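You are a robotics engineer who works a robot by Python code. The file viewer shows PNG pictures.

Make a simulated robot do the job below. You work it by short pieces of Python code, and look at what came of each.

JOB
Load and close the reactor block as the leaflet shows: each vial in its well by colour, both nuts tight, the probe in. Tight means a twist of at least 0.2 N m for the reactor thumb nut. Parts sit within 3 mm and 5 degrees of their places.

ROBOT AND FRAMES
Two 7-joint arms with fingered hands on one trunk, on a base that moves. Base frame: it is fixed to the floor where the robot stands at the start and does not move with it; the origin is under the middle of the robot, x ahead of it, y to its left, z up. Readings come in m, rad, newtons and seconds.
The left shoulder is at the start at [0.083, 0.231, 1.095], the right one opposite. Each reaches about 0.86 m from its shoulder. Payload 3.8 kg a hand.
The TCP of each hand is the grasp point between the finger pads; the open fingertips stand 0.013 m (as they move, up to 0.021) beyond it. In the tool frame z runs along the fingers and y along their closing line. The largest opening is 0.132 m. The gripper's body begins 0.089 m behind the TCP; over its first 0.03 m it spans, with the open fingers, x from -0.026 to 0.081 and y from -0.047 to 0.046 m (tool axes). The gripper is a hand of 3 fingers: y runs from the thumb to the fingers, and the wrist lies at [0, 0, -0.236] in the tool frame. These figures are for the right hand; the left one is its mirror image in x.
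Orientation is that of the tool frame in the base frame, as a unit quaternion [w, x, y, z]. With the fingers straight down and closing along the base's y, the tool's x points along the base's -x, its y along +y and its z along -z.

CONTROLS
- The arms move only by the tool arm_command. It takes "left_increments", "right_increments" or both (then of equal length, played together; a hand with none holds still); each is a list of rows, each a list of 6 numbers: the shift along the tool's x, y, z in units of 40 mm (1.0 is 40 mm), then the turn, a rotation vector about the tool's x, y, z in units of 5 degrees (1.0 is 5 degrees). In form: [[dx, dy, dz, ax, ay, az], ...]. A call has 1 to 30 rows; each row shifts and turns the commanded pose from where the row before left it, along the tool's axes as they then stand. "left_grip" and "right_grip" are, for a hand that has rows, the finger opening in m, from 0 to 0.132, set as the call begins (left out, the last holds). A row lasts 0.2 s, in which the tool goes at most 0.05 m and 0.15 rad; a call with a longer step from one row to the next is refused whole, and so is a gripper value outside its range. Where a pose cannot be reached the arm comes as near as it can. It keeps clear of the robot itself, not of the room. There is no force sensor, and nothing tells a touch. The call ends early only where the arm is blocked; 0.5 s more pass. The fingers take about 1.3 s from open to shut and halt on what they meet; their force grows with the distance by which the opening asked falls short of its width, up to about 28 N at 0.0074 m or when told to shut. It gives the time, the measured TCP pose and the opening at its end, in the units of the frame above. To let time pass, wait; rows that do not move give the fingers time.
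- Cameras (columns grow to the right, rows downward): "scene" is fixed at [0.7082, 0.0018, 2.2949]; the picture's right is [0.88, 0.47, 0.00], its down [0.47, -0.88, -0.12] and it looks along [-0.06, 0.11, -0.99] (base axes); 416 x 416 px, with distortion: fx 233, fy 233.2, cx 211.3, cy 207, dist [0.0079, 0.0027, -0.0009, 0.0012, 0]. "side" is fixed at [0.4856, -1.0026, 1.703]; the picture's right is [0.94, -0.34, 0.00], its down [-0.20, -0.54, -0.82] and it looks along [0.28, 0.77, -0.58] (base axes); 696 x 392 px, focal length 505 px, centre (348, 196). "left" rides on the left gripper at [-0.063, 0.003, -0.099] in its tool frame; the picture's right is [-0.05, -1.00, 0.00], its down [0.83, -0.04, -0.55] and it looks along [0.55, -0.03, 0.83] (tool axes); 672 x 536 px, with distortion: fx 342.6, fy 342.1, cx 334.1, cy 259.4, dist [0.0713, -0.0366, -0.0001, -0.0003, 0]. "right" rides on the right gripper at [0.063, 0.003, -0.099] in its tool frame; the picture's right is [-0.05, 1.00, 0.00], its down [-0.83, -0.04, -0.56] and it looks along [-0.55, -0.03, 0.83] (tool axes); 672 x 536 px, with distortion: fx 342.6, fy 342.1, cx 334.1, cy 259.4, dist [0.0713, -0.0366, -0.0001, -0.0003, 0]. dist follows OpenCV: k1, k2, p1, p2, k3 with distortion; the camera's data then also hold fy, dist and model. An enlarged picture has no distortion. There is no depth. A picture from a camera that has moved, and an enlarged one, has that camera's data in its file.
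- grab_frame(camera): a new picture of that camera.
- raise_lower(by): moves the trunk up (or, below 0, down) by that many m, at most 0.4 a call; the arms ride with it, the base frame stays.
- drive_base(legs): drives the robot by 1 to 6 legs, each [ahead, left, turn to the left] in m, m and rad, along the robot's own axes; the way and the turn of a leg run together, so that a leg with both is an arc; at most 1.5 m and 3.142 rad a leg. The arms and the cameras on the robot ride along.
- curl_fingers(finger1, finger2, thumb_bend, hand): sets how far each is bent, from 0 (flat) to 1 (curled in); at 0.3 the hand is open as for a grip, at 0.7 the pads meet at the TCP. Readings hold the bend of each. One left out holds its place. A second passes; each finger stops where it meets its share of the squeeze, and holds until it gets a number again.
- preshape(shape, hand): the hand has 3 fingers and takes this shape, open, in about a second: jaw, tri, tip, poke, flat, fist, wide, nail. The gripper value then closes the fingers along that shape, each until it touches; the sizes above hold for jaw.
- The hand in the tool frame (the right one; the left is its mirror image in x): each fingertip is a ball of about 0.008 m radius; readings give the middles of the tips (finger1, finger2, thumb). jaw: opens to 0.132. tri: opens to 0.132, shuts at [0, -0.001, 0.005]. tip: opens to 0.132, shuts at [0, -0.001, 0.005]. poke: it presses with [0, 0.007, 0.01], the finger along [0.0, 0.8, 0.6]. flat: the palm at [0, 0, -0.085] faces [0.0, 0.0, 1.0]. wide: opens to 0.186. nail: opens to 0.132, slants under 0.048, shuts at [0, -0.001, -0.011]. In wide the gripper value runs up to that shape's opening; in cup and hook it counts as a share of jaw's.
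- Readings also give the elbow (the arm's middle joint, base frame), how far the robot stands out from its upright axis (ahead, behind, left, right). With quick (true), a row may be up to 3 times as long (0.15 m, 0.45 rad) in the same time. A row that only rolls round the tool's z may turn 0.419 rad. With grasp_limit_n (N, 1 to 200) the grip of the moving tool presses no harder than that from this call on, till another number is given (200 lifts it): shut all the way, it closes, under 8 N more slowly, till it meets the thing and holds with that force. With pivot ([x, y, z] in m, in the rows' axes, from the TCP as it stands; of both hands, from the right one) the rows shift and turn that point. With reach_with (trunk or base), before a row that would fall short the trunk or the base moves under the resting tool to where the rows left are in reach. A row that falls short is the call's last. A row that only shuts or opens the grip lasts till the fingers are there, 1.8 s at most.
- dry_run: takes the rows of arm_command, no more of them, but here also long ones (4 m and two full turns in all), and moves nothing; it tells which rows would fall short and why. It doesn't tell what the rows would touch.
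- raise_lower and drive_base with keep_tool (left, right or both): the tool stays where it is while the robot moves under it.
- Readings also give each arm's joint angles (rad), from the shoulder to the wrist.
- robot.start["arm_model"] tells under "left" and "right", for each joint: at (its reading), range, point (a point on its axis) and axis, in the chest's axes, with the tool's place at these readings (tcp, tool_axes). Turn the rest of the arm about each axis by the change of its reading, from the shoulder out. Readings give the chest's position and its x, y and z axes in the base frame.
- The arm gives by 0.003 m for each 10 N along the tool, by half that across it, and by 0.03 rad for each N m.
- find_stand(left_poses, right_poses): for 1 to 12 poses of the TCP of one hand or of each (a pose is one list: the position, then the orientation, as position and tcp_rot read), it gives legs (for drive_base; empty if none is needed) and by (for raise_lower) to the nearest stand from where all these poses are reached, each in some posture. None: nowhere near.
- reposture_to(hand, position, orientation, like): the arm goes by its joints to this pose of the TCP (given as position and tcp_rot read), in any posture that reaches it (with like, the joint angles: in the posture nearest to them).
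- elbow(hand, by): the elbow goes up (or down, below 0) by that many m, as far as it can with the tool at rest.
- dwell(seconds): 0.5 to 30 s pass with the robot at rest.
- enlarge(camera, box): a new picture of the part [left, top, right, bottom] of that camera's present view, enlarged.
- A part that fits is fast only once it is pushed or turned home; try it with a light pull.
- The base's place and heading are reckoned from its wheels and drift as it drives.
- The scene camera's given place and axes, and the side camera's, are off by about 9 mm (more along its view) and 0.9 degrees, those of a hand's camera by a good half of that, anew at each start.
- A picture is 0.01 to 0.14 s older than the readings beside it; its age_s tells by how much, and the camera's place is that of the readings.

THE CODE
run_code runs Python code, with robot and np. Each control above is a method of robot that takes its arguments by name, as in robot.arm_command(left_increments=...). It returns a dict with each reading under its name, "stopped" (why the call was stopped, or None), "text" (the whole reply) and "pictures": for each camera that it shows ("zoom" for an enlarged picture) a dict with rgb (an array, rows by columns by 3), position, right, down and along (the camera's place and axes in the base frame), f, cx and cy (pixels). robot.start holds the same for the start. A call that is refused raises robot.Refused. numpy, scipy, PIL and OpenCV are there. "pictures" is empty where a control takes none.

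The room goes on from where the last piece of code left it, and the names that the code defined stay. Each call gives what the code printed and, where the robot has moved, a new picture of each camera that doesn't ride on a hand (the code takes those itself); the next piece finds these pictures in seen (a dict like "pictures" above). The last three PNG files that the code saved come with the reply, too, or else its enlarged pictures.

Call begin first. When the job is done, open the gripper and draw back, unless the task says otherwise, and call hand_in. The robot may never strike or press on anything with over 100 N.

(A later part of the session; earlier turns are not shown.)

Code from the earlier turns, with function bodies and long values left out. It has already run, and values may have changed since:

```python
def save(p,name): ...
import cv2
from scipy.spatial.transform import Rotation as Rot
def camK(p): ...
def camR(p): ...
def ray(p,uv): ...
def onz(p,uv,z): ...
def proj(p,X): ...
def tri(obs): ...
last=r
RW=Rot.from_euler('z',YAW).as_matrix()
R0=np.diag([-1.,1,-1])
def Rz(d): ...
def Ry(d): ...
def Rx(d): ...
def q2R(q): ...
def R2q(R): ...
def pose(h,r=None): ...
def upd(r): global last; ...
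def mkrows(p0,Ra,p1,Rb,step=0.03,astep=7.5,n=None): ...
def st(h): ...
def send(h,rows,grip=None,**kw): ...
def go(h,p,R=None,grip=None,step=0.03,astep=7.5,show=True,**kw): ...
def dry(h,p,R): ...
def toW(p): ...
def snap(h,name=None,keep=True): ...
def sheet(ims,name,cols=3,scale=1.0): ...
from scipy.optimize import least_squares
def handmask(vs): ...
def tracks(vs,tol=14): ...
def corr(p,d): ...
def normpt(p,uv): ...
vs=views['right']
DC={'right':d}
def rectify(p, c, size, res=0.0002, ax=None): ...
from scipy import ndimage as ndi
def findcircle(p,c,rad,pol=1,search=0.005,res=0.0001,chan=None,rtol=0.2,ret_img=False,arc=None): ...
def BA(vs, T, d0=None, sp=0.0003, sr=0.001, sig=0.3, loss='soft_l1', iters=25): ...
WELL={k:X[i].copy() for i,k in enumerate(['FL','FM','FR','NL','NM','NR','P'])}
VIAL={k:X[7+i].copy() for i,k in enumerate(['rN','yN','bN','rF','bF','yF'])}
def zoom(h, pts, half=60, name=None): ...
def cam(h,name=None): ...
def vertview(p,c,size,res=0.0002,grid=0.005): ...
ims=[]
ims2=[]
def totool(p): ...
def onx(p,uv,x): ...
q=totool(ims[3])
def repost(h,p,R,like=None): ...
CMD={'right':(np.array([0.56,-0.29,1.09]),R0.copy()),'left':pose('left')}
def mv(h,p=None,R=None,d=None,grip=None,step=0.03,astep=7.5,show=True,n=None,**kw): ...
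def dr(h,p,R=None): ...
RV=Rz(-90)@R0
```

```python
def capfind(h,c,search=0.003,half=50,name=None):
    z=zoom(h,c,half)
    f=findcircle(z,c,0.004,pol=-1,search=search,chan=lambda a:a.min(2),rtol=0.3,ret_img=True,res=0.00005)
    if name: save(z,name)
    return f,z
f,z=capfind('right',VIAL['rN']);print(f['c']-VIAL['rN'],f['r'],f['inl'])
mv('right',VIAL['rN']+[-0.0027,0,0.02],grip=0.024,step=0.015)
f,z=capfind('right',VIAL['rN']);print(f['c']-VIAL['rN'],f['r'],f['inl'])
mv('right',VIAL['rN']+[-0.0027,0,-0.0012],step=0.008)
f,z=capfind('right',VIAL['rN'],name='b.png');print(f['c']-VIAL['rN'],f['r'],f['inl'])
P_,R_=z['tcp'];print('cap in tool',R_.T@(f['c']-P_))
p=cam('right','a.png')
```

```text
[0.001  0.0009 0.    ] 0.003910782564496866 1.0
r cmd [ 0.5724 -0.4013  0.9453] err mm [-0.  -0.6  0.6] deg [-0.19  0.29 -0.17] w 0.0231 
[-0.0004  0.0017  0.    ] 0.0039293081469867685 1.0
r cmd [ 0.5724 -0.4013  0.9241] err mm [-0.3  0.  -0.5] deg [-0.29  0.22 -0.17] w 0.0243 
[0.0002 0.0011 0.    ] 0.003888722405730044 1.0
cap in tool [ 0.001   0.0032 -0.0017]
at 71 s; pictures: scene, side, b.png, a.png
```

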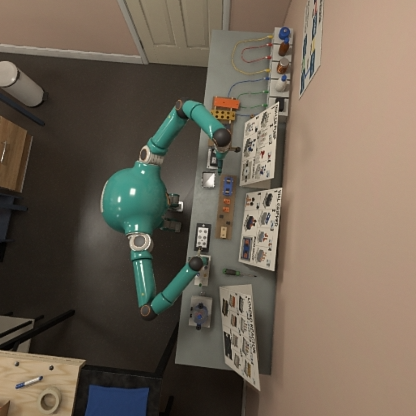

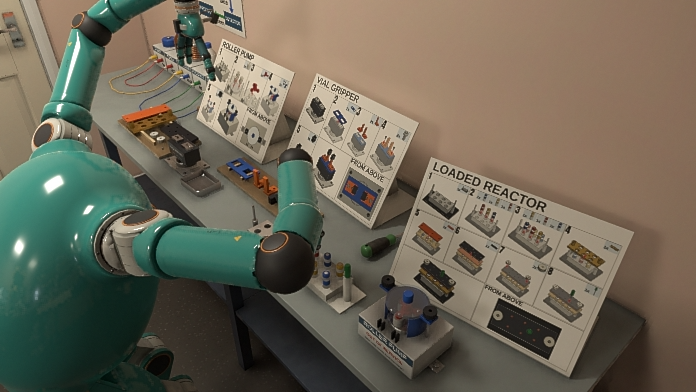

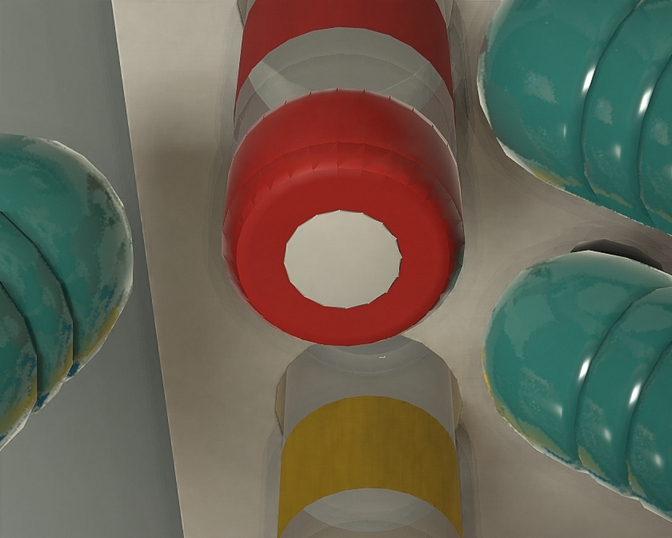

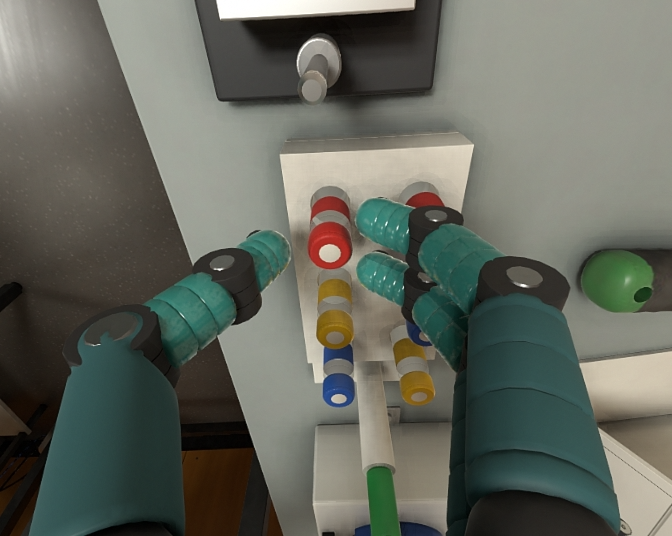

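```python
def handeye(h,vl):
    Ps=[];Rs=[]
    for v in vl:
        q=totool(corr(v,DC[h]));Ps.append(q['position']);Rs.append(camR(q))
    return np.mean(Ps,0),Rot.from_matrix(np.array(Rs)).mean().as_matrix(),np.std(Ps,0)
HE={'right':handeye('right',vs)[:2]};print(handeye('right',vs))
def attool(p,h,P=None,R=None):
    # camera with the fixed hand-eye transform, tool at P,R (default: the tool frame itself)
    P=np.zeros(3) if P is None else P;R=np.eye(3) if R is None else R
    q=dict(p);q['position']=P+R@HE[h][0];q['right'],q['down'],q['along']=(R@HE[h][1]).T
    return q
def atcmd(p,h): return attool(p,h,*CMD[h])
mv('right',d=[0.0003,0.0009,0])
mv('right',grip=0.0,grasp_limit_n=8);print(last['right_fingertips'])
mv('right',n=2);print(last['right_fingertips'])
f,z=capfind('right',VIAL['rN'],name='b.png');print(f['c']-VIAL['rN'],f['r'],f['inl'])
q=atcmd(z,'right');c=onz(q,f['uv'],0.9254);print('cap in tool',CMD['right'][1].T@(c-CMD['right'][0]))
```

```text
(array([ 0.0696,  0.0065, -0.105 ]), array([[-0.045 , -0.824 , -0.5648],
       [ 0.999 , -0.0401, -0.021 ],
       [-0.0054, -0.5651,  0.825 ]]), array([0.0008, 0.0008, 0.0006]))
r cmd [ 0.5727 -0.4004  0.9241] err mm [ 0.7 -0.2  0.5] deg [-0.19  0.29 -0.17] w 0.0243 
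r cmd [ 0.5727 -0.4004  0.9241] err mm [ 0.4 -0.5  0.7] deg [-0.19  0.29 -0.17] w 0.0086 
[[0.0116, 0.0104, 0.0049], [-0.0124, 0.0101, 0.0051], [0.0, -0.0139, 0.0036]]
r cmd [ 0.5727 -0.4004  0.9241] err mm [ 0.4 -0.5  0.7] deg [-0.19  0.29 -0.17] w 0.0085 
[[0.0116, 0.0104, 0.0049], [-0.0124, 0.0101, 0.0051], [0.0, -0.0139, 0.0036]]
[-0.0001  0.0003  0.    ] 0.003923298122983856 1.0
cap in tool [-0.0002  0.0014 -0.0013]
at 73 s; pictures: scene, side, b.png
```

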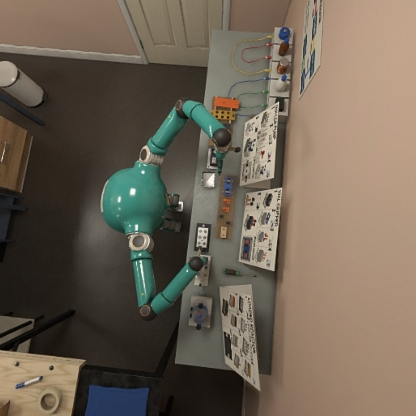

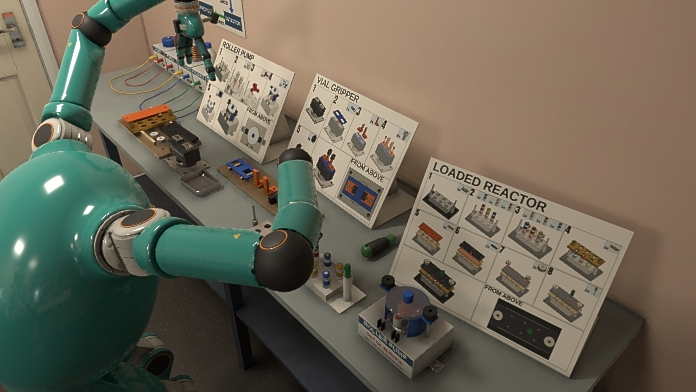

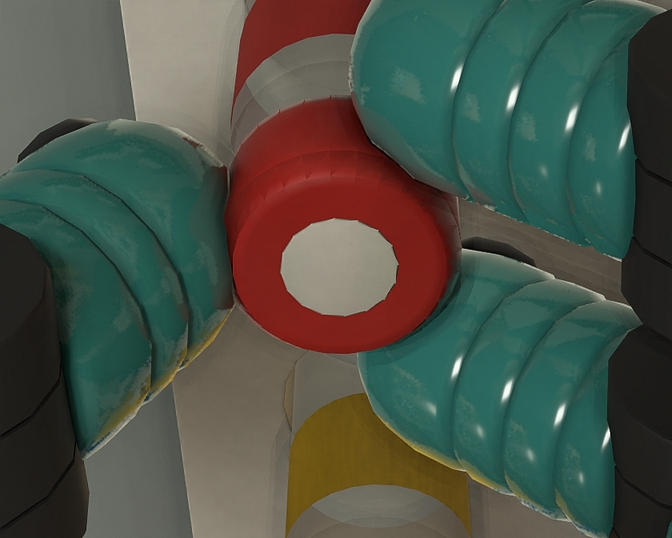

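```python
mv('right',d=[0,0,0.03],step=0.006)
mv('right',d=[0,0,0.075],step=0.025);print(last['right_fingertips'])
p=cam('right','a.png')
P_,R_=CMD['right']
z=zoom('right',P_+R_@np.array([0,0.0015,0.025]),60,'b.png');zh=z
save(vertview(atcmd(z,'right'),P_+R_@np.array([0,0.0015,0.03]),(0.04,0.1),0.00012),'c.png')
```

```text
r cmd [ 0.5727 -0.4004  0.9541] err mm [0.3 0.6 1.4] deg [-0.19  0.29 -0.17] w 0.0084 
r cmd [ 0.5727 -0.4004  1.0291] err mm [-1.2 -0.6  0.1] deg [-0.19  0.29 -0.17] w 0.0084 
[[0.0116, 0.0104, 0.0049], [-0.0124, 0.0101, 0.0051], [0.0, -0.0139, 0.0036]]
at 76 s; pictures: scene, side, a.png, b.png, c.png
```

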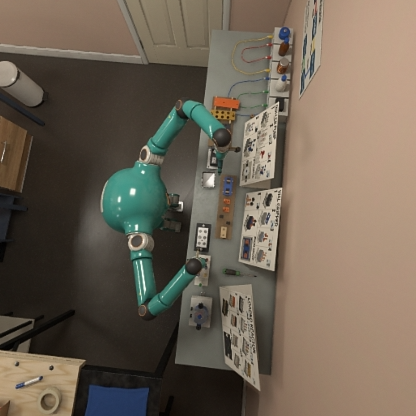

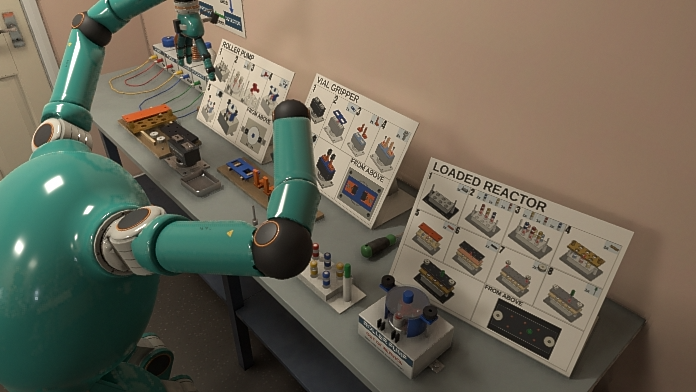

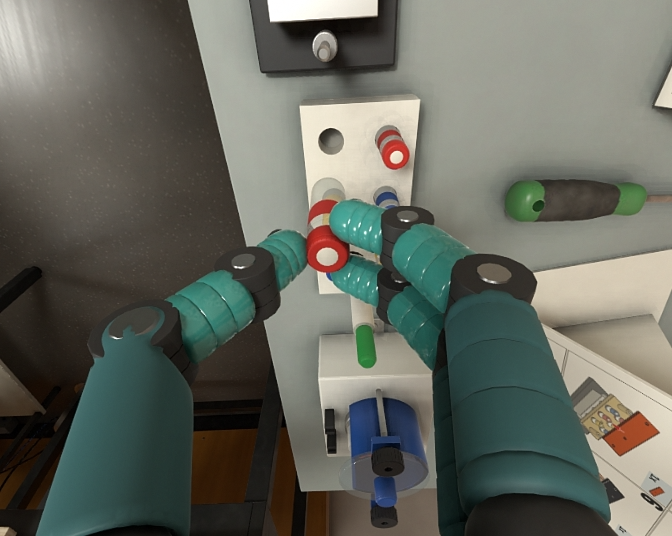

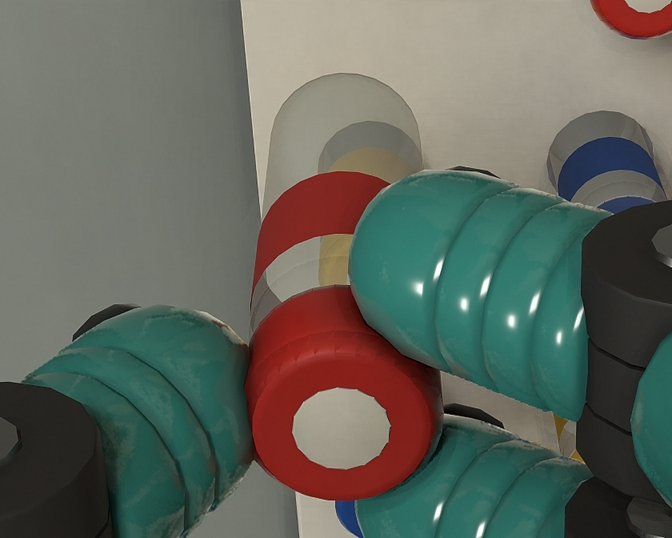

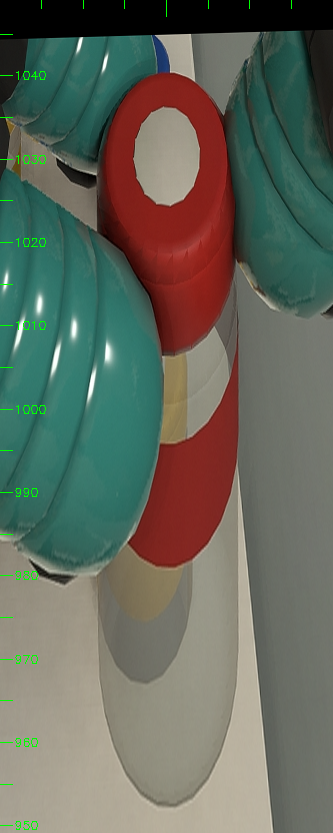

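```python
LV=0.057
def overlay(z,circles,name=None):
    im=z['rgb'].copy();th=np.linspace(0,2*np.pi,60)
    for c,r,col in circles:
        uv=proj(z,np.array(c)+r*np.c_[np.cos(th),np.sin(th),0*th])
        for a in uv: cv2.circle(im,(int(round(a[0]*16)),int(round(a[1]*16))),16,col,-1,cv2.LINE_AA,4)
    if name: save(im,name)
    return im
q=atcmd(zh,'right');P_,R_=CMD['right']
c0=P_+R_@np.array([0,0.0014,-0.0013])
f=findcircle(q,c0,0.004,pol=-1,search=0.003,chan=lambda a:a.min(2),rtol=0.3);print('cap',R_.T@(f['c']-P_),f['r'])
for L in (0.054,0.057,0.060):
    f=findcircle(q,c0-[0,0,L],0.0082,pol=1,search=0.002,arc=(115,245),res=0.00005,rtol=0.1);print(L,R_.T@(f['c']-P_),f['r'],f['inl'])
W_=WELL['FL']
mv('right',[W_[0]-0.0014,W_[1]+0.0002,1.029])
mv('right',[W_[0]-0.0014,W_[1]+0.0002,W_[2]+LV+0.008],step=0.02)
z=zoom('right',W_+[0,0,0.015],55);q=atcmd(z,'right');P_,R_=CMD['right']
overlay(q,[(W_,0.009,(0,255,0)),(P_+R_@np.array([-0.0002,0.0014,LV-0.0013]),0.0082,(255,0,255))],'a.png')
p=cam('right','b.png')
```

```text
cap [-0.0002  0.0014 -0.0013] 0.003961067087330088
0.054 [0.0011 0.0014 0.0527] 0.008199327904327461 1.0
0.057 [-0.0002  0.0013  0.0557] 0.008354430032213655 1.0
0.06 [-0.0015  0.0012  0.0587] 0.008511991286911071 1.0
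r cmd [ 0.5881 -0.2376  1.029 ] err mm [0.1 0.5 0.2] deg [ 0.03  0.16 -0.17] w 0.0084 
r cmd [ 0.5881 -0.2376  0.9615] err mm [ 0.8 -0.6 -0.2] deg [ 0.03  0.16 -0.17] w 0.0079
at 79 s; pictures: scene, side, a.png, b.png
```

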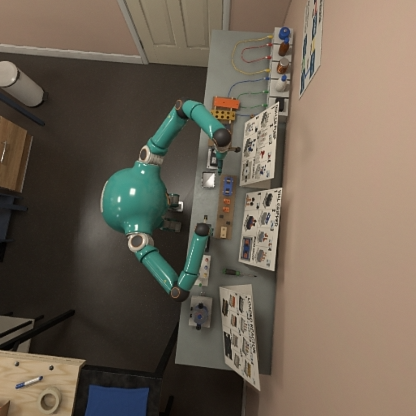

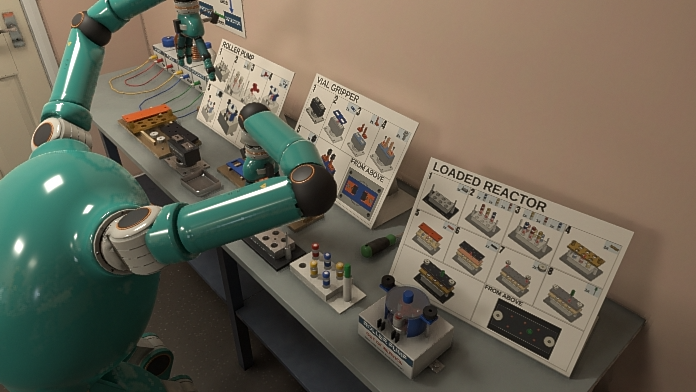

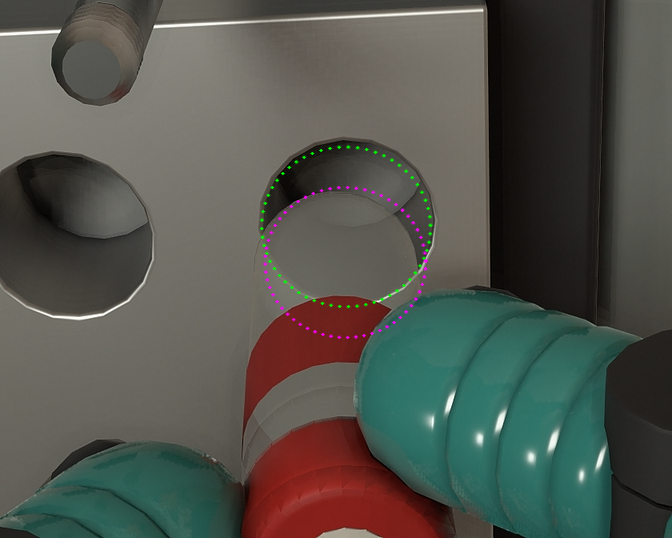

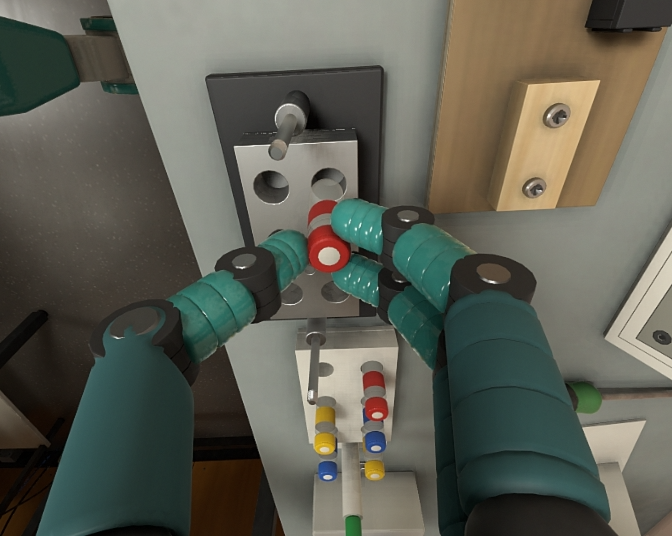

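```python
def arcfit(p,c,rad,arc,pol,chan=None,win=0.002,res=0.00004,free=False,n=60,minG=0.3):
    """circle of fixed radius on plane z=c[2]; arc in degrees in rectified picture (0=-v, 90=-u)"""
    c=np.array(c,float);S=2*(rad+2*win)+0.001
    im=rectify(p,c,(S,S),res).astype(float)
    g=ndi.gaussian_filter(im.mean(2) if chan is None else chan(im),2.0);gy,gx=np.gradient(g);N=g.shape[0]
    th=np.radians(np.linspace(arc[0],arc[1],n));cs,sn=np.cos(th),np.sin(th);cx=cy=(N-1)/2;rp=rad/res
    for it,w in enumerate((win,win/2,win/4)):
        rr=np.arange(rp-w/res,rp+w/res,0.5)
        xx=cx+rr[None]*cs[:,None];yy=cy+rr[None]*sn[:,None]
        G=ndi.map_coordinates(gx,[yy,xx],order=1)*cs[:,None]+ndi.map_coordinates(gy,[yy,xx],order=1)*sn[:,None]
        G=abs(G) if pol==0 else G*pol
        j=G.argmax(1);ok=(G.max(1)>minG)&(j>0)&(j<len(rr)-1)
        if ok.sum()<8: return None
        px=xx[np.arange(n),j][ok];py=yy[np.arange(n),j][ok]
        if free and it>0:
            s=least_squares(lambda x:np.hypot(px-x[0],py-x[1])-x[2],[cx,cy,rp],loss='cauchy',f_scale=0.00015/res);cx,cy,rp=s.x
        else:
            s=least_squares(lambda x:np.hypot(px-x[0],py-x[1])-rp,[cx,cy],loss='cauchy',f_scale=0.00015/res);cx,cy=s.x
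    inl=abs(s.fun)<0.00025/res
    C=c+np.array([-(cy-(N-1)/2)*res,-(cx-(N-1)/2)*res,0])
    return dict(c=C,r=rp*res,inl=round(inl.sum()/n,2),uv=proj(p,C))
CH={'r':lambda a:a[...,0]-a[...,1],'y':lambda a:a[...,0]-a[...,2],'b':lambda a:a[...,2]-a[...,0]}
Pz=np.array([0,0,1.0])
qh=attool(zh,'right',Pz,RV)
for L in (0.030,0.031,0.032,0.033,0.034):
    f=arcfit(qh,Pz+RV@np.array([0,0.0014,L-0.0013]),0.0084,(105,195),-1,CH['r']);print(L,RV.T@(f['c']-Pz),f['inl'])
qh=attool(z,'right',Pz,RV)
f=arcfit(qh,Pz+RV@np.array([0,0.0014,0.032-0.0013]),0.0084,(105,195),-1,CH['r']);print('now',RV.T@(f['c']-Pz),f['inl'])
```

```text
0.03 [0.0004 0.0014 0.0287] 1.0
0.031 [-0.      0.0014  0.0297] 1.0
0.032 [-0.0005  0.0013  0.0307] 1.0
0.033 [-0.0009  0.0012  0.0317] 1.0
0.034 [-0.0014  0.0011  0.0327] 1.0
now [-0.0007  0.0012  0.0307] 1.0
at 79 s; pictures: none, as the robot has not moved
```

```python
def vialpose(z,col,ztop=-0.0013):
    qh=attool(z,'right',Pz,RV)
    f=findcircle(qh,Pz+RV@np.array([0,0.0014,ztop]),0.004,pol=-1,search=0.003,chan=lambda a:a.min(2),rtol=0.3)
    g=arcfit(qh,Pz+RV@np.array([0,0.0014,0.0314+ztop]),0.0084,(105,195),-1,CH[col])
    a=RV.T@(f['c']-Pz);b=RV.T@(g['c']-Pz)
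    return a,b,a+(b-a)*LV/0.0314,(round(f['r'],5),f['inl'],g['inl'])
def welloff(q,keys):
    o=[]
    for k in keys:
        f=findcircle(q,WELL[k],0.0091,search=0.002,rtol=0.08)
        if f: o.append((k,((f['c']-WELL[k])*1000).round(2),round(f['r']*1000,2),round(f['inl'],2)))
    return o
z=zoom('right',W_+[-0.005,0,0.015],70);q=atcmd(z,'right')
print(vialpose(z,'r'));print(welloff(q,['FL','NL']))
f=arcfit(q,W_,0.0093,(100,260),1,free=True,win=0.0015);print(f)
```

```text
(array([ 0.    ,  0.0021, -0.0013]), array([-0.0004,  0.0012,  0.0301]), array([-0.0007,  0.0005,  0.0557]), (np.float64(0.00395), np.float64(0.8333333333333334), np.float64(1.0)))
[('FL', array([0.14, 0.64, 0.  ]), np.float64(9.32), np.float64(0.76)), ('NL', array([0.09, 0.59, 0.  ]), np.float64(9.33), np.float64(1.0))]
{'c': array([ 0.5899, -0.2377,  0.8965]), 'r': np.float64(0.009664082805137614), 'inl': np.float64(0.87), 'uv': array([383.7788, 232.4456])}
at 79 s; pictures: 138_zoom.png
```

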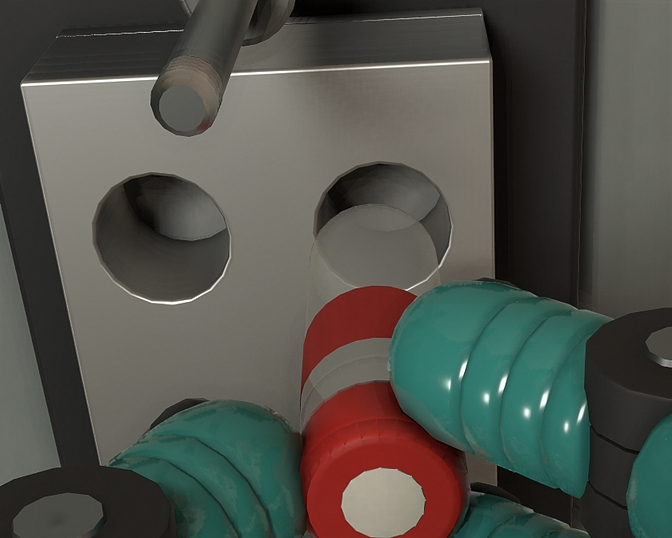

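```python
def alignR(Rn,axis_tool):
    a=Rn@axis_tool/np.linalg.norm(axis_tool);t=np.array([0,0,-1.]);c=np.cross(a,t)
    return Rot.from_rotvec(c/ max(np.linalg.norm(c),1e-9)*np.arcsin(np.linalg.norm(c))).as_matrix()@Rn
a,b,bot,_=vialpose(z,'r');off=np.array([0.0001,0.0006,0])
Rn=alignR(RV,bot-a)
mv('right',W_+off+[0,0,0.003]-Rn@bot,Rn)
z=zoom('right',W_+[-0.005,0,0.015],70);q=atcmd(z,'right')
a,b,bot,info=vialpose(z,'r');print(a,b,bot,info);print(welloff(q,['FL','NL']))
P_,R_=CMD['right'];print((P_+R_@bot-W_)*1000)
overlay(q,[(P_+R_@bot,0.0083,(255,0,255))],'a.png')
```

```text
r cmd [ 0.5876 -0.2372  0.9551] err mm [0.5 0.3 0.3] deg [-0.23  0.17 -0.17] w 0.0079 
[ 0.      0.0021 -0.0013] [-0.0004  0.0012  0.0301] [-0.0007  0.0005  0.0557] (np.float64(0.00397), np.float64(1.0), np.float64(1.0))
[('FL', array([0.38, 1.42, 0.  ]), np.float64(9.3), np.float64(0.64)), ('NL', array([0.38, 1.29, 0.  ]), np.float64(9.32), np.float64(1.0))]
[0.0715 0.6087 2.9993]
at 79 s; pictures: scene, side, a.png
```

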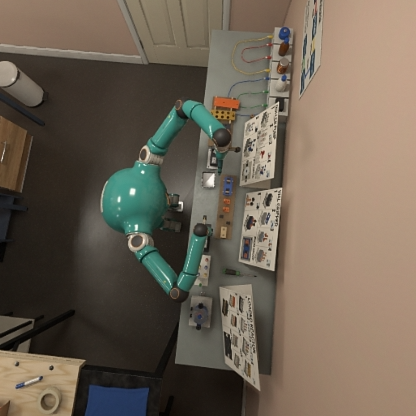

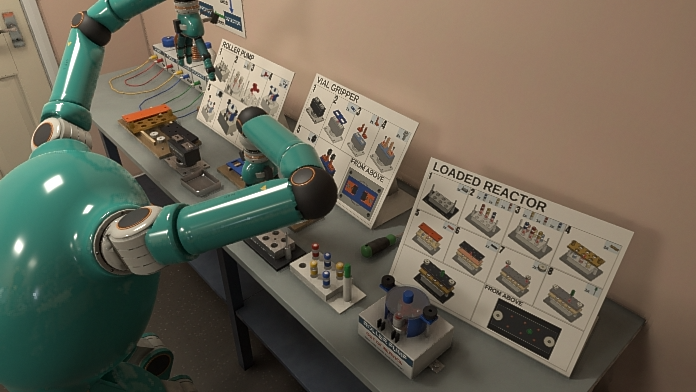

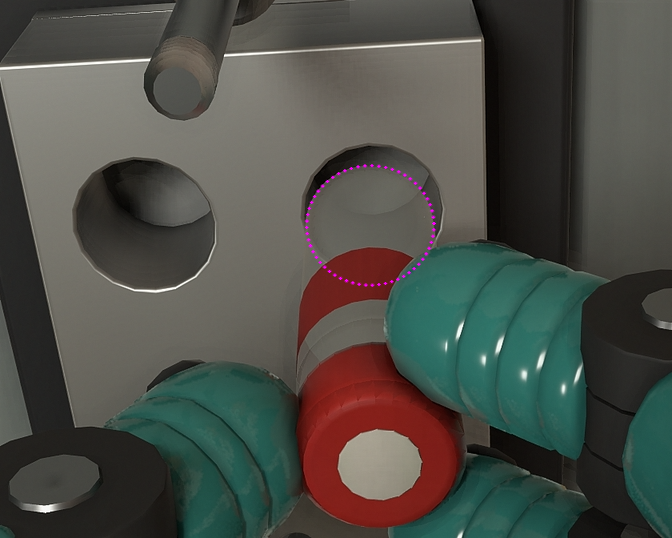

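```python
mv('right',d=[0.0003,0.0007,-0.001],n=2)
z=zoom('right',W_+[-0.005,0,0.015],70);q=atcmd(z,'right')
a,b,bot,info=vialpose(z,'r');print(a,b,bot,info);print(welloff(q,['FL','NL']))
P_,R_=CMD['right'];print((P_+R_@bot-W_)*1000)
overlay(q,[(P_+R_@bot,0.0083,(255,0,255))],'a.png')
mv('right',d=[0,0,-0.007],step=0.002)
z=zoom('right',W_+[-0.005,0,0.015],70,'b.png');q=atcmd(z,'right')
a,b,bot,info=vialpose(z,'r');print(a,b,bot,info);print(welloff(q,['FL','NL']))
P_,R_=CMD['right'];print((P_+R_@bot-W_)*1000)
```

```text
r cmd [ 0.5879 -0.2365  0.9541] err mm [-0.1  0.6  0.2] deg [-0.23  0.17 -0.08] w 0.0079 
[ 0.      0.0021 -0.0013] [-0.0004  0.0012  0.0301] [-0.0007  0.0005  0.0557] (np.float64(0.00396), np.float64(1.0), np.float64(1.0))
[('FL', array([0.27, 0.85, 0.  ]), np.float64(9.28), np.float64(0.68)), ('NL', array([0.19, 0.89, 0.  ]), np.float64(9.32), np.float64(1.0))]
[0.3726 1.3169 1.9995]
r cmd [ 0.5879 -0.2365  0.9471] err mm [ 0.8 -0.3  0.4] deg [-0.23  0.17 -0.17] w 0.0079 
[ 0.      0.0021 -0.0013] [-0.0004  0.0012  0.0301] [-0.0007  0.0004  0.0557] (np.float64(0.00396), np.float64(1.0), np.float64(1.0))
[('FL', array([-0.02,  0.95,  0.  ]), np.float64(9.31), np.float64(0.61)), ('NL', array([-0.18,  0.77,  0.  ]), np.float64(9.34), np.float64(1.0))]
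[ 0.3519  1.3097 -5.0012]
at 81 s; pictures: scene, side, a.png, b.png
```

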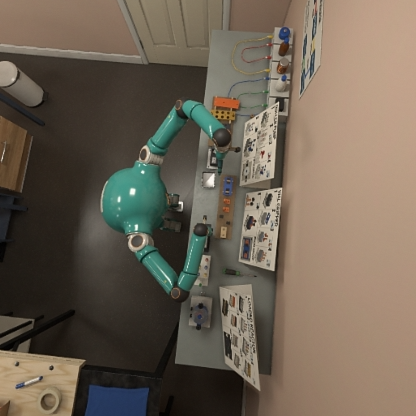

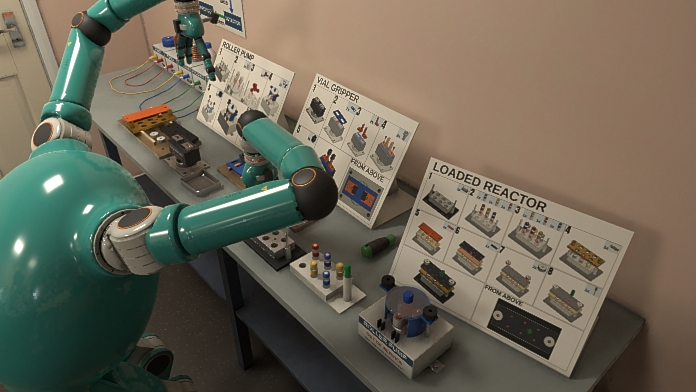

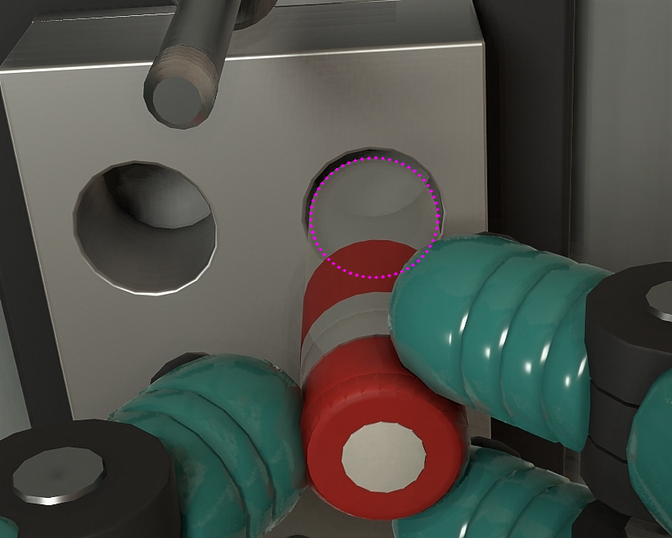

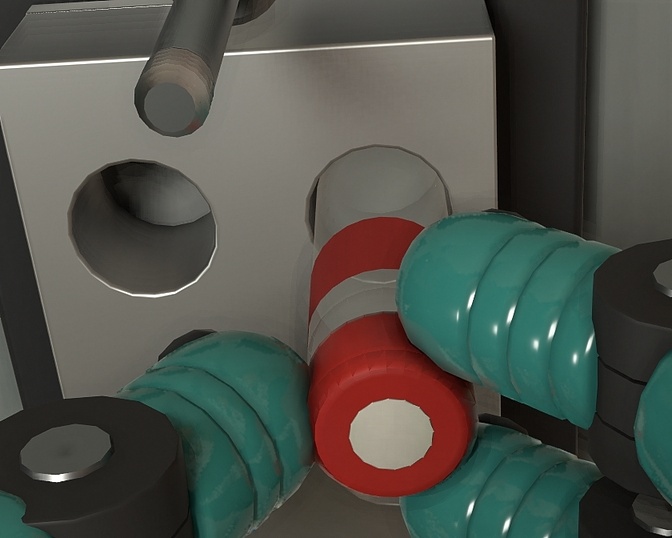

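```python
cN=WELL['NL']+[-0.00018,0.00077,0]
for D_ in (0.018,0.020,0.022,0.024,0.026):
    f=arcfit(q,cN-[0,0,D_],0.0093,(-45,45),0,win=0.0012)
    if f: print(D_,(f['c']-cN)*1000,f['inl'])
mv('right',d=[-0.0003,-0.0004,-0.010],step=0.003)
for k in range(3):
    z=zoom('right',W_+[-0.005,0,0.02],70,'b.png');q=atcmd(z,'right')
    a,b,bot,info=vialpose(z,'r');print(a,b,bot,info);print(welloff(q,['NL']))
    P_,R_=CMD['right'];print((P_+R_@bot-W_)*1000)
    if a[0]<-0.0004: break
    if k<2: mv('right',d=[0,0,-0.002])
```

```text
0.018 [  0.4032   1.6254 -18.    ] 0.7
0.02 [  0.4115   0.859  -20.    ] 0.97
0.022 [  0.0561  -0.0228 -22.    ] 0.95
0.024 [ -0.3155  -0.8983 -24.    ] 0.93
0.026 [ -0.0334  -1.482  -26.    ] 0.73
r cmd [ 0.5876 -0.2369  0.9371] err mm [0.9 0.2 0.4] deg [-0.23  0.17 -0.17] w 0.0079 
[ 0.      0.0021 -0.0013] [-0.0004  0.0012  0.0301] [-0.0007  0.0004  0.0557] (np.float64(0.00396), np.float64(1.0), np.float64(1.0))
[('NL', array([-0.55,  0.68,  0.  ]), np.float64(9.33), np.float64(1.0))]
[  0.0268   0.8981 -15.0021]
r cmd [ 0.5876 -0.2369  0.9351] err mm [ 0.4 -0.5 -0.1] deg [-0.23  0.17 -0.17] w 0.0071 
[-0.      0.002  -0.0013] [-0.0002  0.0009  0.0301] [-0.0004 -0.      0.0557] (np.float64(0.00396), np.float64(1.0), np.float64(1.0))
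[('NL', array([-0.44,  0.8 ,  0.  ]), np.float64(9.32), np.float64(0.99))]
[ -0.3941   1.2479 -17.009 ]
r cmd [ 0.5876 -0.2369  0.9331] err mm [ 0.5 -0.2 -0.5] deg [-0.23  0.17 -0.17] w 0.0071 
[-0.      0.002  -0.0013] [-0.0002  0.0009  0.0301] [-0.0004 -0.      0.0557] (np.float64(0.00395), np.float64(1.0), np.float64(1.0))
[('NL', array([-0.36,  0.97,  0.  ]), np.float64(9.29), np.float64(1.0))]
[ -0.3916   1.2201 -19.0093]
at 84 s; pictures: scene, side, b.png
```

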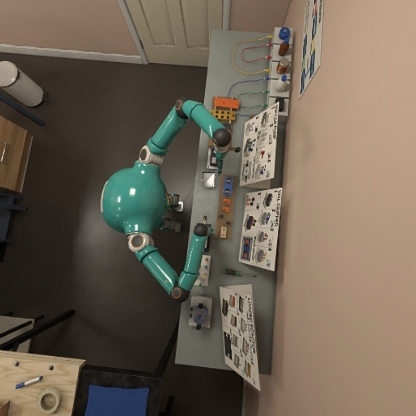

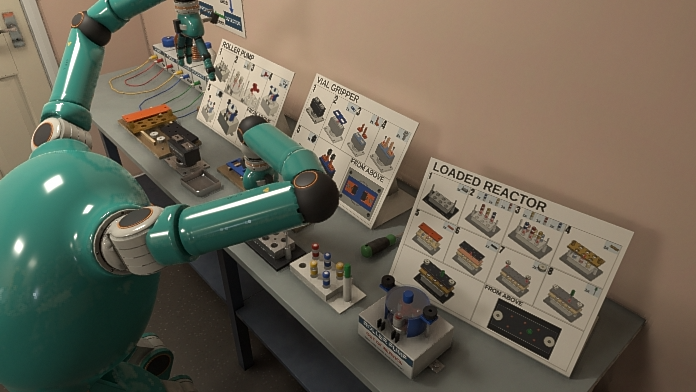

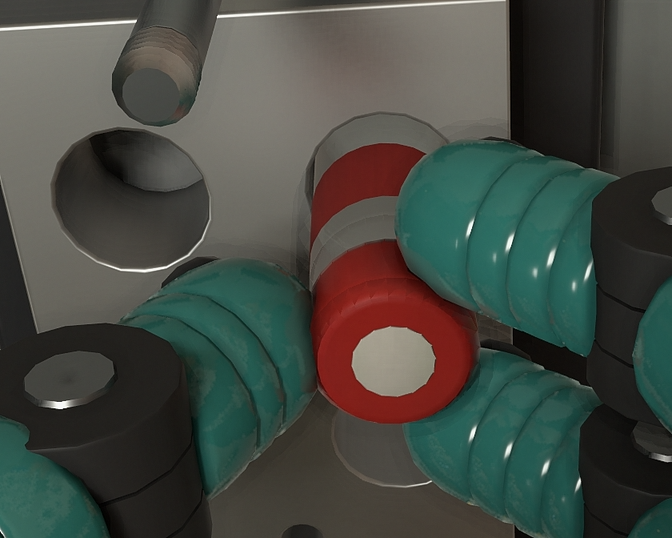

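```python
mv('right',d=[0,0,-0.002])
mv('right',grip=0.020);print(last['right_fingertips'])
f,z=capfind('right',W_+[0,0,0.035],name='a.png');print((f['c']-W_)*1000,f['r'])
mv('right',d=[0,0,0.02],step=0.007)
mv('right',CMD['right'][0]*[1,1,0]+[0,0,1.0],RV,grip=0.024)
f,z=capfind('right',W_+[0,0,0.035],half=70,name='b.png');print((f['c']-W_)*1000,f['r'])
```

```text
r cmd [ 0.5876 -0.2369  0.9311] err mm [0.4 0.3 0.8] deg [-0.23  0.17 -0.17] w 0.0071 
r cmd [ 0.5876 -0.2369  0.9311] err mm [0.4 0.3 0.9] deg [-0.23  0.17 -0.17] w 0.0193 
[[0.0118, 0.0184, 0.0059], [-0.0109, 0.0179, 0.0063], [-0.0006, -0.0184, 0.0042]]
[ 0.4511 -0.013  35.    ] 0.003962128207910161
r cmd [ 0.5876 -0.2369  0.9511] err mm [ 1.  -1.2  2.3] deg [-0.01  0.04 -0.08] w 0.0193 
r cmd [ 0.5876 -0.2369  1.    ] err mm [ 1.2  0.9 -0.7] deg [ 0.25  0.03 -0.17] w 0.0247 
[-0.2667 -0.1478 35.    ] 0.003952882681730127
at 87 s; pictures: scene, side, a.png, b.png
```

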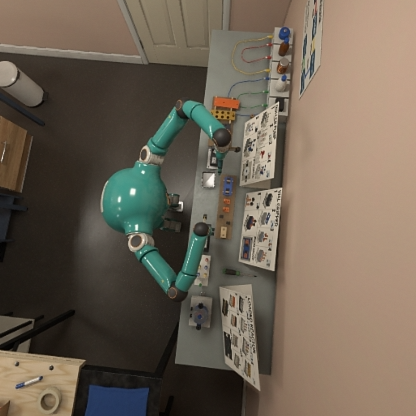

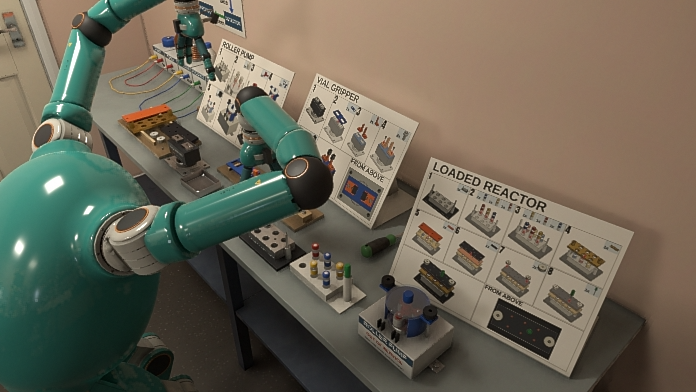

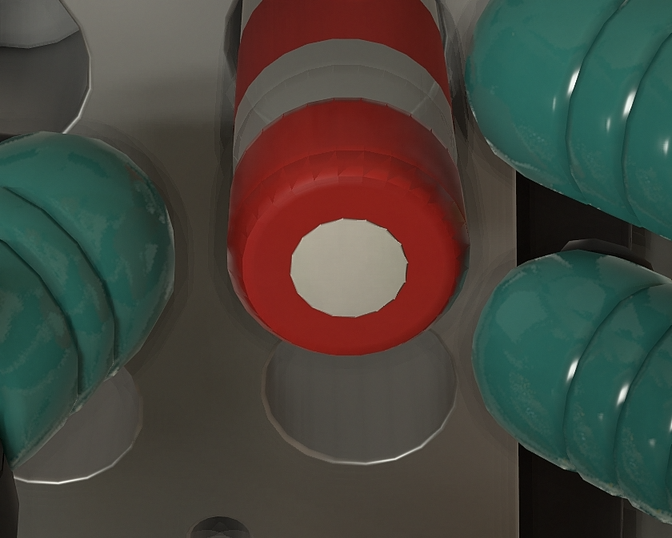

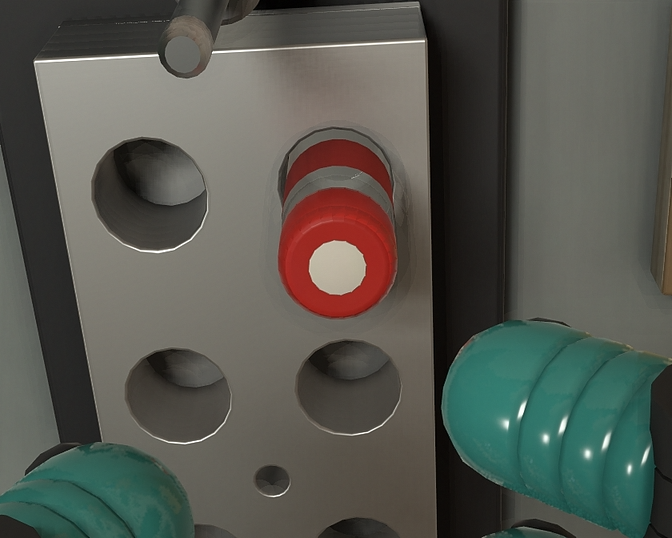

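```python
def pickvial(k):
    V=VIAL[k];P_=CMD['right'][0]
    mv('right',[P_[0],P_[1],max(P_[2],0.99)],RV,show=False)
    mv('right',[V[0]-0.0016,V[1]+0.0006,0.99],RV,grip=0.024,show=False)
    mv('right',[V[0]-0.0016,V[1]+0.0006,0.945],step=0.02,show=False)
    def capt():
        f,z=capfind('right',V);q=atcmd(z,'right');c=onz(q,f['uv'],V[2]);t=RV.T@(c-CMD['right'][0]);print('cap in tool',t*1000,f['inl']);return t,f
    t,f=capt();assert f['inl']>0.8 and np.hypot(t[0],t[1]-0.0016)<0.003
    mv('right',CMD['right'][0]*[1,1,0]+[0,0,0.9241]+RV@np.array([t[0],t[1]-0.0016,0]),step=0.008,show=False)
    t,f=capt();assert f['inl']>0.8
    if np.hypot(t[0],t[1]-0.0016)>0.0005: mv('right',d=RV@np.array([t[0],t[1]-0.0016,0]),show=False)
    mv('right',grip=0.0,grasp_limit_n=8);assert 0.006<last['right_grip_width']<0.011
    t,f=capt()
    mv('right',d=[0,0,0.03],step=0.006,show=False)
    mv('right',d=[0,0,0.072],step=0.025)
def measure(k,col,name=None,others=()):
    W_=WELL[k]
    z=zoom('right',W_+[0,0,0.015],70);q=atcmd(z,'right')
    a,b,bot,info=vialpose(z,col)
    f=findcircle(q,W_+OFF,0.0093,search=0.002,rtol=0.08)
    P_,R_=CMD['right'];B=P_+R_@bot
    print('cap',a*1000,'bot',bot*1000,[float(x) for x in info],'| well',(f['c']-W_)[:2]*1000,round(f['r'],5),round(f['inl'],2),'| bottom',(B-W_)*1000,welloff(q,others))
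    if name: overlay(q,[(B,0.0083,(255,0,255)),(f['c'],f['r'],(0,255,0))],name)
    return a,bot,f['c'],B
OFF=np.array([0,0.0007,0])
def hover(k,col,others=()):
    W_=WELL[k]
    mv('right',[W_[0]-0.0014,W_[1]+0.0008,1.026],RV,show=False)
    mv('right',[W_[0]-0.0014,W_[1]+0.0008,W_[2]+LV+0.008],step=0.02,show=False)
    mv('right',n=2,show=False)
    a,bot,c,B=measure(k,col,'a.png',others)
    Rn=alignR(RV,bot-a)
    mv('right',c+[0,0,0.003]-Rn@bot,Rn,n=2,show=False);mv('right',n=1)
    return measure(k,col,'b.png',others)
pickvial('yN')
m=hover('FM','y',['NM'])
```

```text
cap in tool [ 1.2676  1.6369 19.6216] 1.0
cap in tool [-0.171   0.0423 -1.2784] 1.0
r cmd [ 0.5718 -0.4437  0.9241] err mm [0.4 0.8 0.2] deg [ 0.03  0.16 -0.17] w 0.0087 
cap in tool [ 0.2027  3.6509 -1.2784] 1.0
r cmd [ 0.5718 -0.4437  1.0261] err mm [0.8 0.8 0.8] deg [ 0.19  0.13 -0.08] w 0.0083 
cap [ 0.4063  3.7993 -1.3   ] bot [-0.7343  1.9894 55.7   ] [0.00395, 0.8333333333333334, 1.0] | well [0.4446 1.5908] 0.00929 0.79 | bottom [0.5894 0.0657 9.3   ] [('NM', array([0.43, 1.5 , 0.  ]), np.float64(9.31), np.float64(1.0))]
r cmd [ 0.5863 -0.2727  0.9552] err mm [ 0.3 -1.1  1.6] deg [0.1  0.17 0.09] w 0.0082 
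cap [ 0.2087  3.5482 -1.3   ] bot [ 0.0565  2.3756 55.7   ] [0.00395, 1.0, 1.0] | well [-0.0156  1.7204] 0.00924 0.74 | bottom [0.8303 2.3813 3.0281] [('NM', array([-0.03,  1.81,  0.  ]), np.float64(9.3), np.float64(1.0))]
at 100 s; pictures: scene, side, a.png, b.png
```

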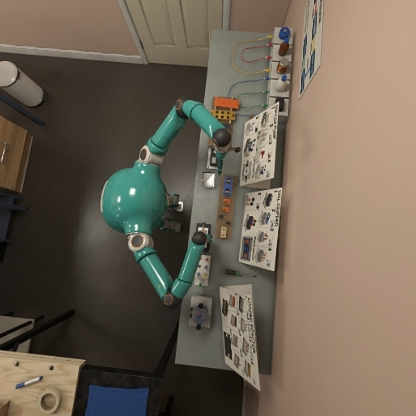

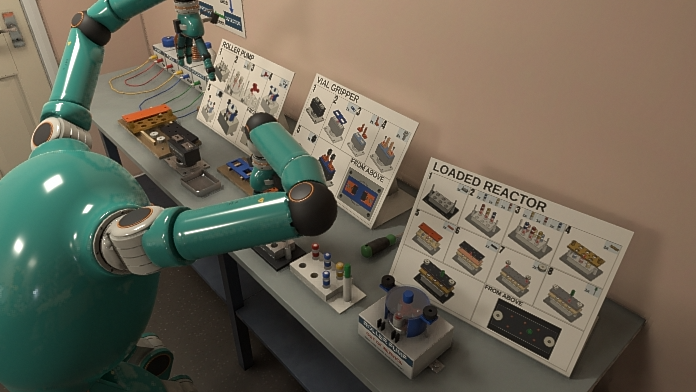

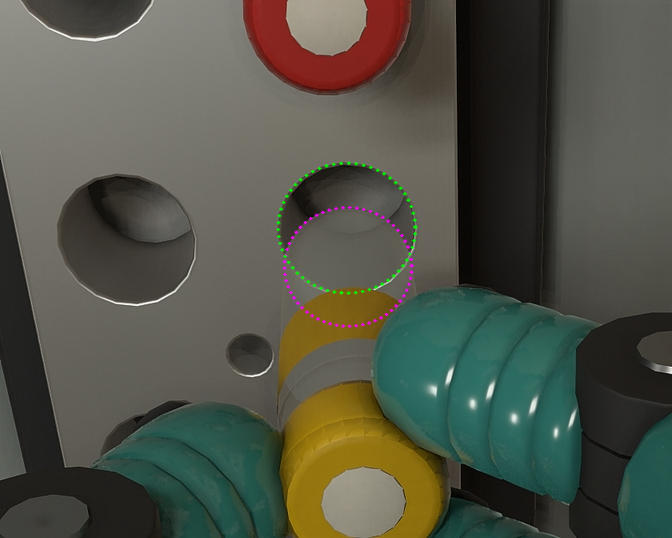

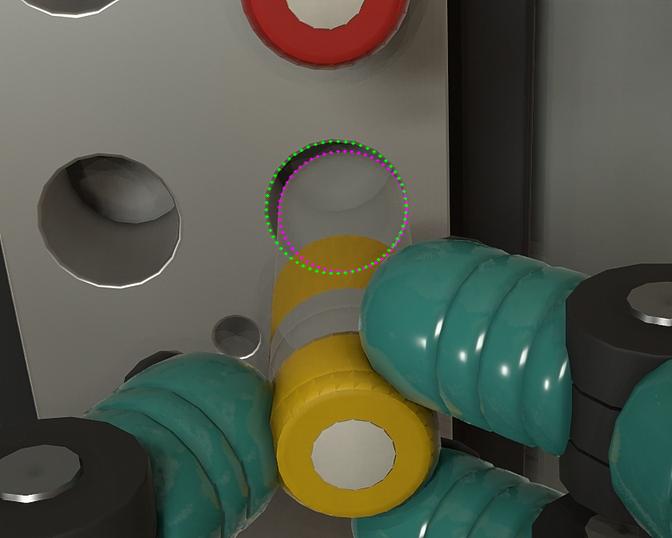

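```python
def blobcap(p,c,S=0.022,res=0.00008):
    im=rectify(p,c,(S,S),res).astype(float);g=ndi.gaussian_filter(im.min(2),1);N=g.shape[0]
    sat=(im.max(2)-im.min(2))/(im.max(2)+1)
    m=ndi.binary_opening(ndi.gaussian_filter(sat,1)<0.35,iterations=2)
    l,n=ndi.label(m);best=None
    for i in range(1,n+1):
        yy,xx=np.nonzero(l==i);r=np.sqrt(len(yy)/np.pi)*res
        if 0.0034<r<0.0046:
            rr=np.hypot(yy-yy.mean(),xx-xx.mean()).max()*res
            if rr<r*1.15: best=(np.array(c)+[-(yy.mean()-(N-1)/2)*res,-(xx.mean()-(N-1)/2)*res,0],r)
    return best
def vialpose(z,col,ztop=-0.0013):
    qh=attool(z,'right',Pz,RV)
    c,r=blobcap(qh,Pz+RV@np.array([0,0.002,ztop]))
    f=findcircle(qh,c,0.00395,pol=-1,search=0.0004,chan=lambda a:a.min(2),rtol=0.2)
    a=RV.T@(f['c']-Pz)
    g=arcfit(qh,Pz+RV@np.array([a[0],a[1]-0.0004,0.0314+ztop]),0.0084,(105,195),-1,CH[col])
    b=RV.T@(g['c']-Pz)
    return a,b,a+(b-a)*LV/0.0314,(round(f['r'],5),round(f['inl'],2),g['inl'],round(np.linalg.norm(c-f['c'])*1000,2))
def insert(k,col,others=()):
    for it in range(4):
        a,bot,c,B=measure(k,col,'a.png',others)
        e=(c-B)*[1,1,0]
        if np.linalg.norm(e)<0.0004: break
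        mv('right',d=e,n=2,show=False)
    assert np.linalg.norm(e)<0.0006
    mv('right',d=[0,0,-0.003-(B[2]-c[2])],step=0.002,show=False)
    a2,bot2,c2,B2=measure(k,col,'b.png',others)
    assert np.linalg.norm(a2-a)<0.0007,'slipped'
    mv('right',d=[0,0,-0.018],step=0.004)
    z=zoom('right',WELL[k]+[0,0,0.02],70);print(vialpose(z,col))
    mv('right',grip=0.019,show=False)
    mv('right',d=[0,0,0.02],step=0.007,show=False)
    mv('right',CMD['right'][0]*[1,1,0]+[0,0,0.99],RV,grip=0.024,show=False)
    f,z=capfind('right',WELL[k]+[0,0,0.035],half=70,name='c.png');print('cap after',(f['c']-WELL[k])*1000,f['r'])
OFF=np.array([0,0.0012,0])
insert('FM','y',['NM'])
```

```text
cap [ 0.2045  3.5567 -1.3   ] bot [ 0.0645  2.3678 55.7   ] [0.00396, 1.0, 1.0, 0.02] | well [-0.0151  1.7179] 0.00924 0.75 | bottom [0.8225 2.3893 3.028 ] [('NM', array([-0.04,  1.81,  0.  ]), np.float64(9.3), np.float64(1.0))]
cap [ 0.2044  3.5568 -1.3   ] bot [ 0.0585  2.3682 55.7   ] [0.00396, 1.0, 1.0, 0.02] | well [-0.7906  1.1576] 0.00923 0.75 | bottom [-0.0146  1.7119  3.0279] [('NM', array([-0.81,  1.27,  0.  ]), np.float64(9.3), np.float64(1.0))]
cap [ 0.2083  3.5477 -1.3   ] bot [ 0.0462  2.3674 55.7   ] [0.00395, 1.0, 1.0, 0.01] | well [-0.5589  0.6981] 0.00923 0.72 | bottom [-0.7915  1.1453  3.0276] [('NM', array([-0.55,  0.78,  0.  ]), np.float64(9.3), np.float64(1.0))]
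cap [ 0.2011  3.5486 -1.3   ] bot [ 0.0522  2.367  55.7   ] [0.00395, 1.0, 1.0, 0.02] | well [-0.4308  1.3494] 0.00922 0.74 | bottom [-0.5593  0.704   3.0277] [('NM', array([-0.44,  1.42,  0.  ]), np.float64(9.3), np.float64(1.0))]
Traceback (most recent call last):
  File "code30", line 38, in <module>
    insert('FM','y',['NM'])
    ~~~~~~^^^^^^^^^^^^^^^^^
  File "code30", line 27, in insert
    assert np.linalg.norm(e)<0.0006
           ^^^^^^^^^^^^^^^^^^^^^^^^
AssertionError
at 102 s; pictures: scene, side, a.png
```

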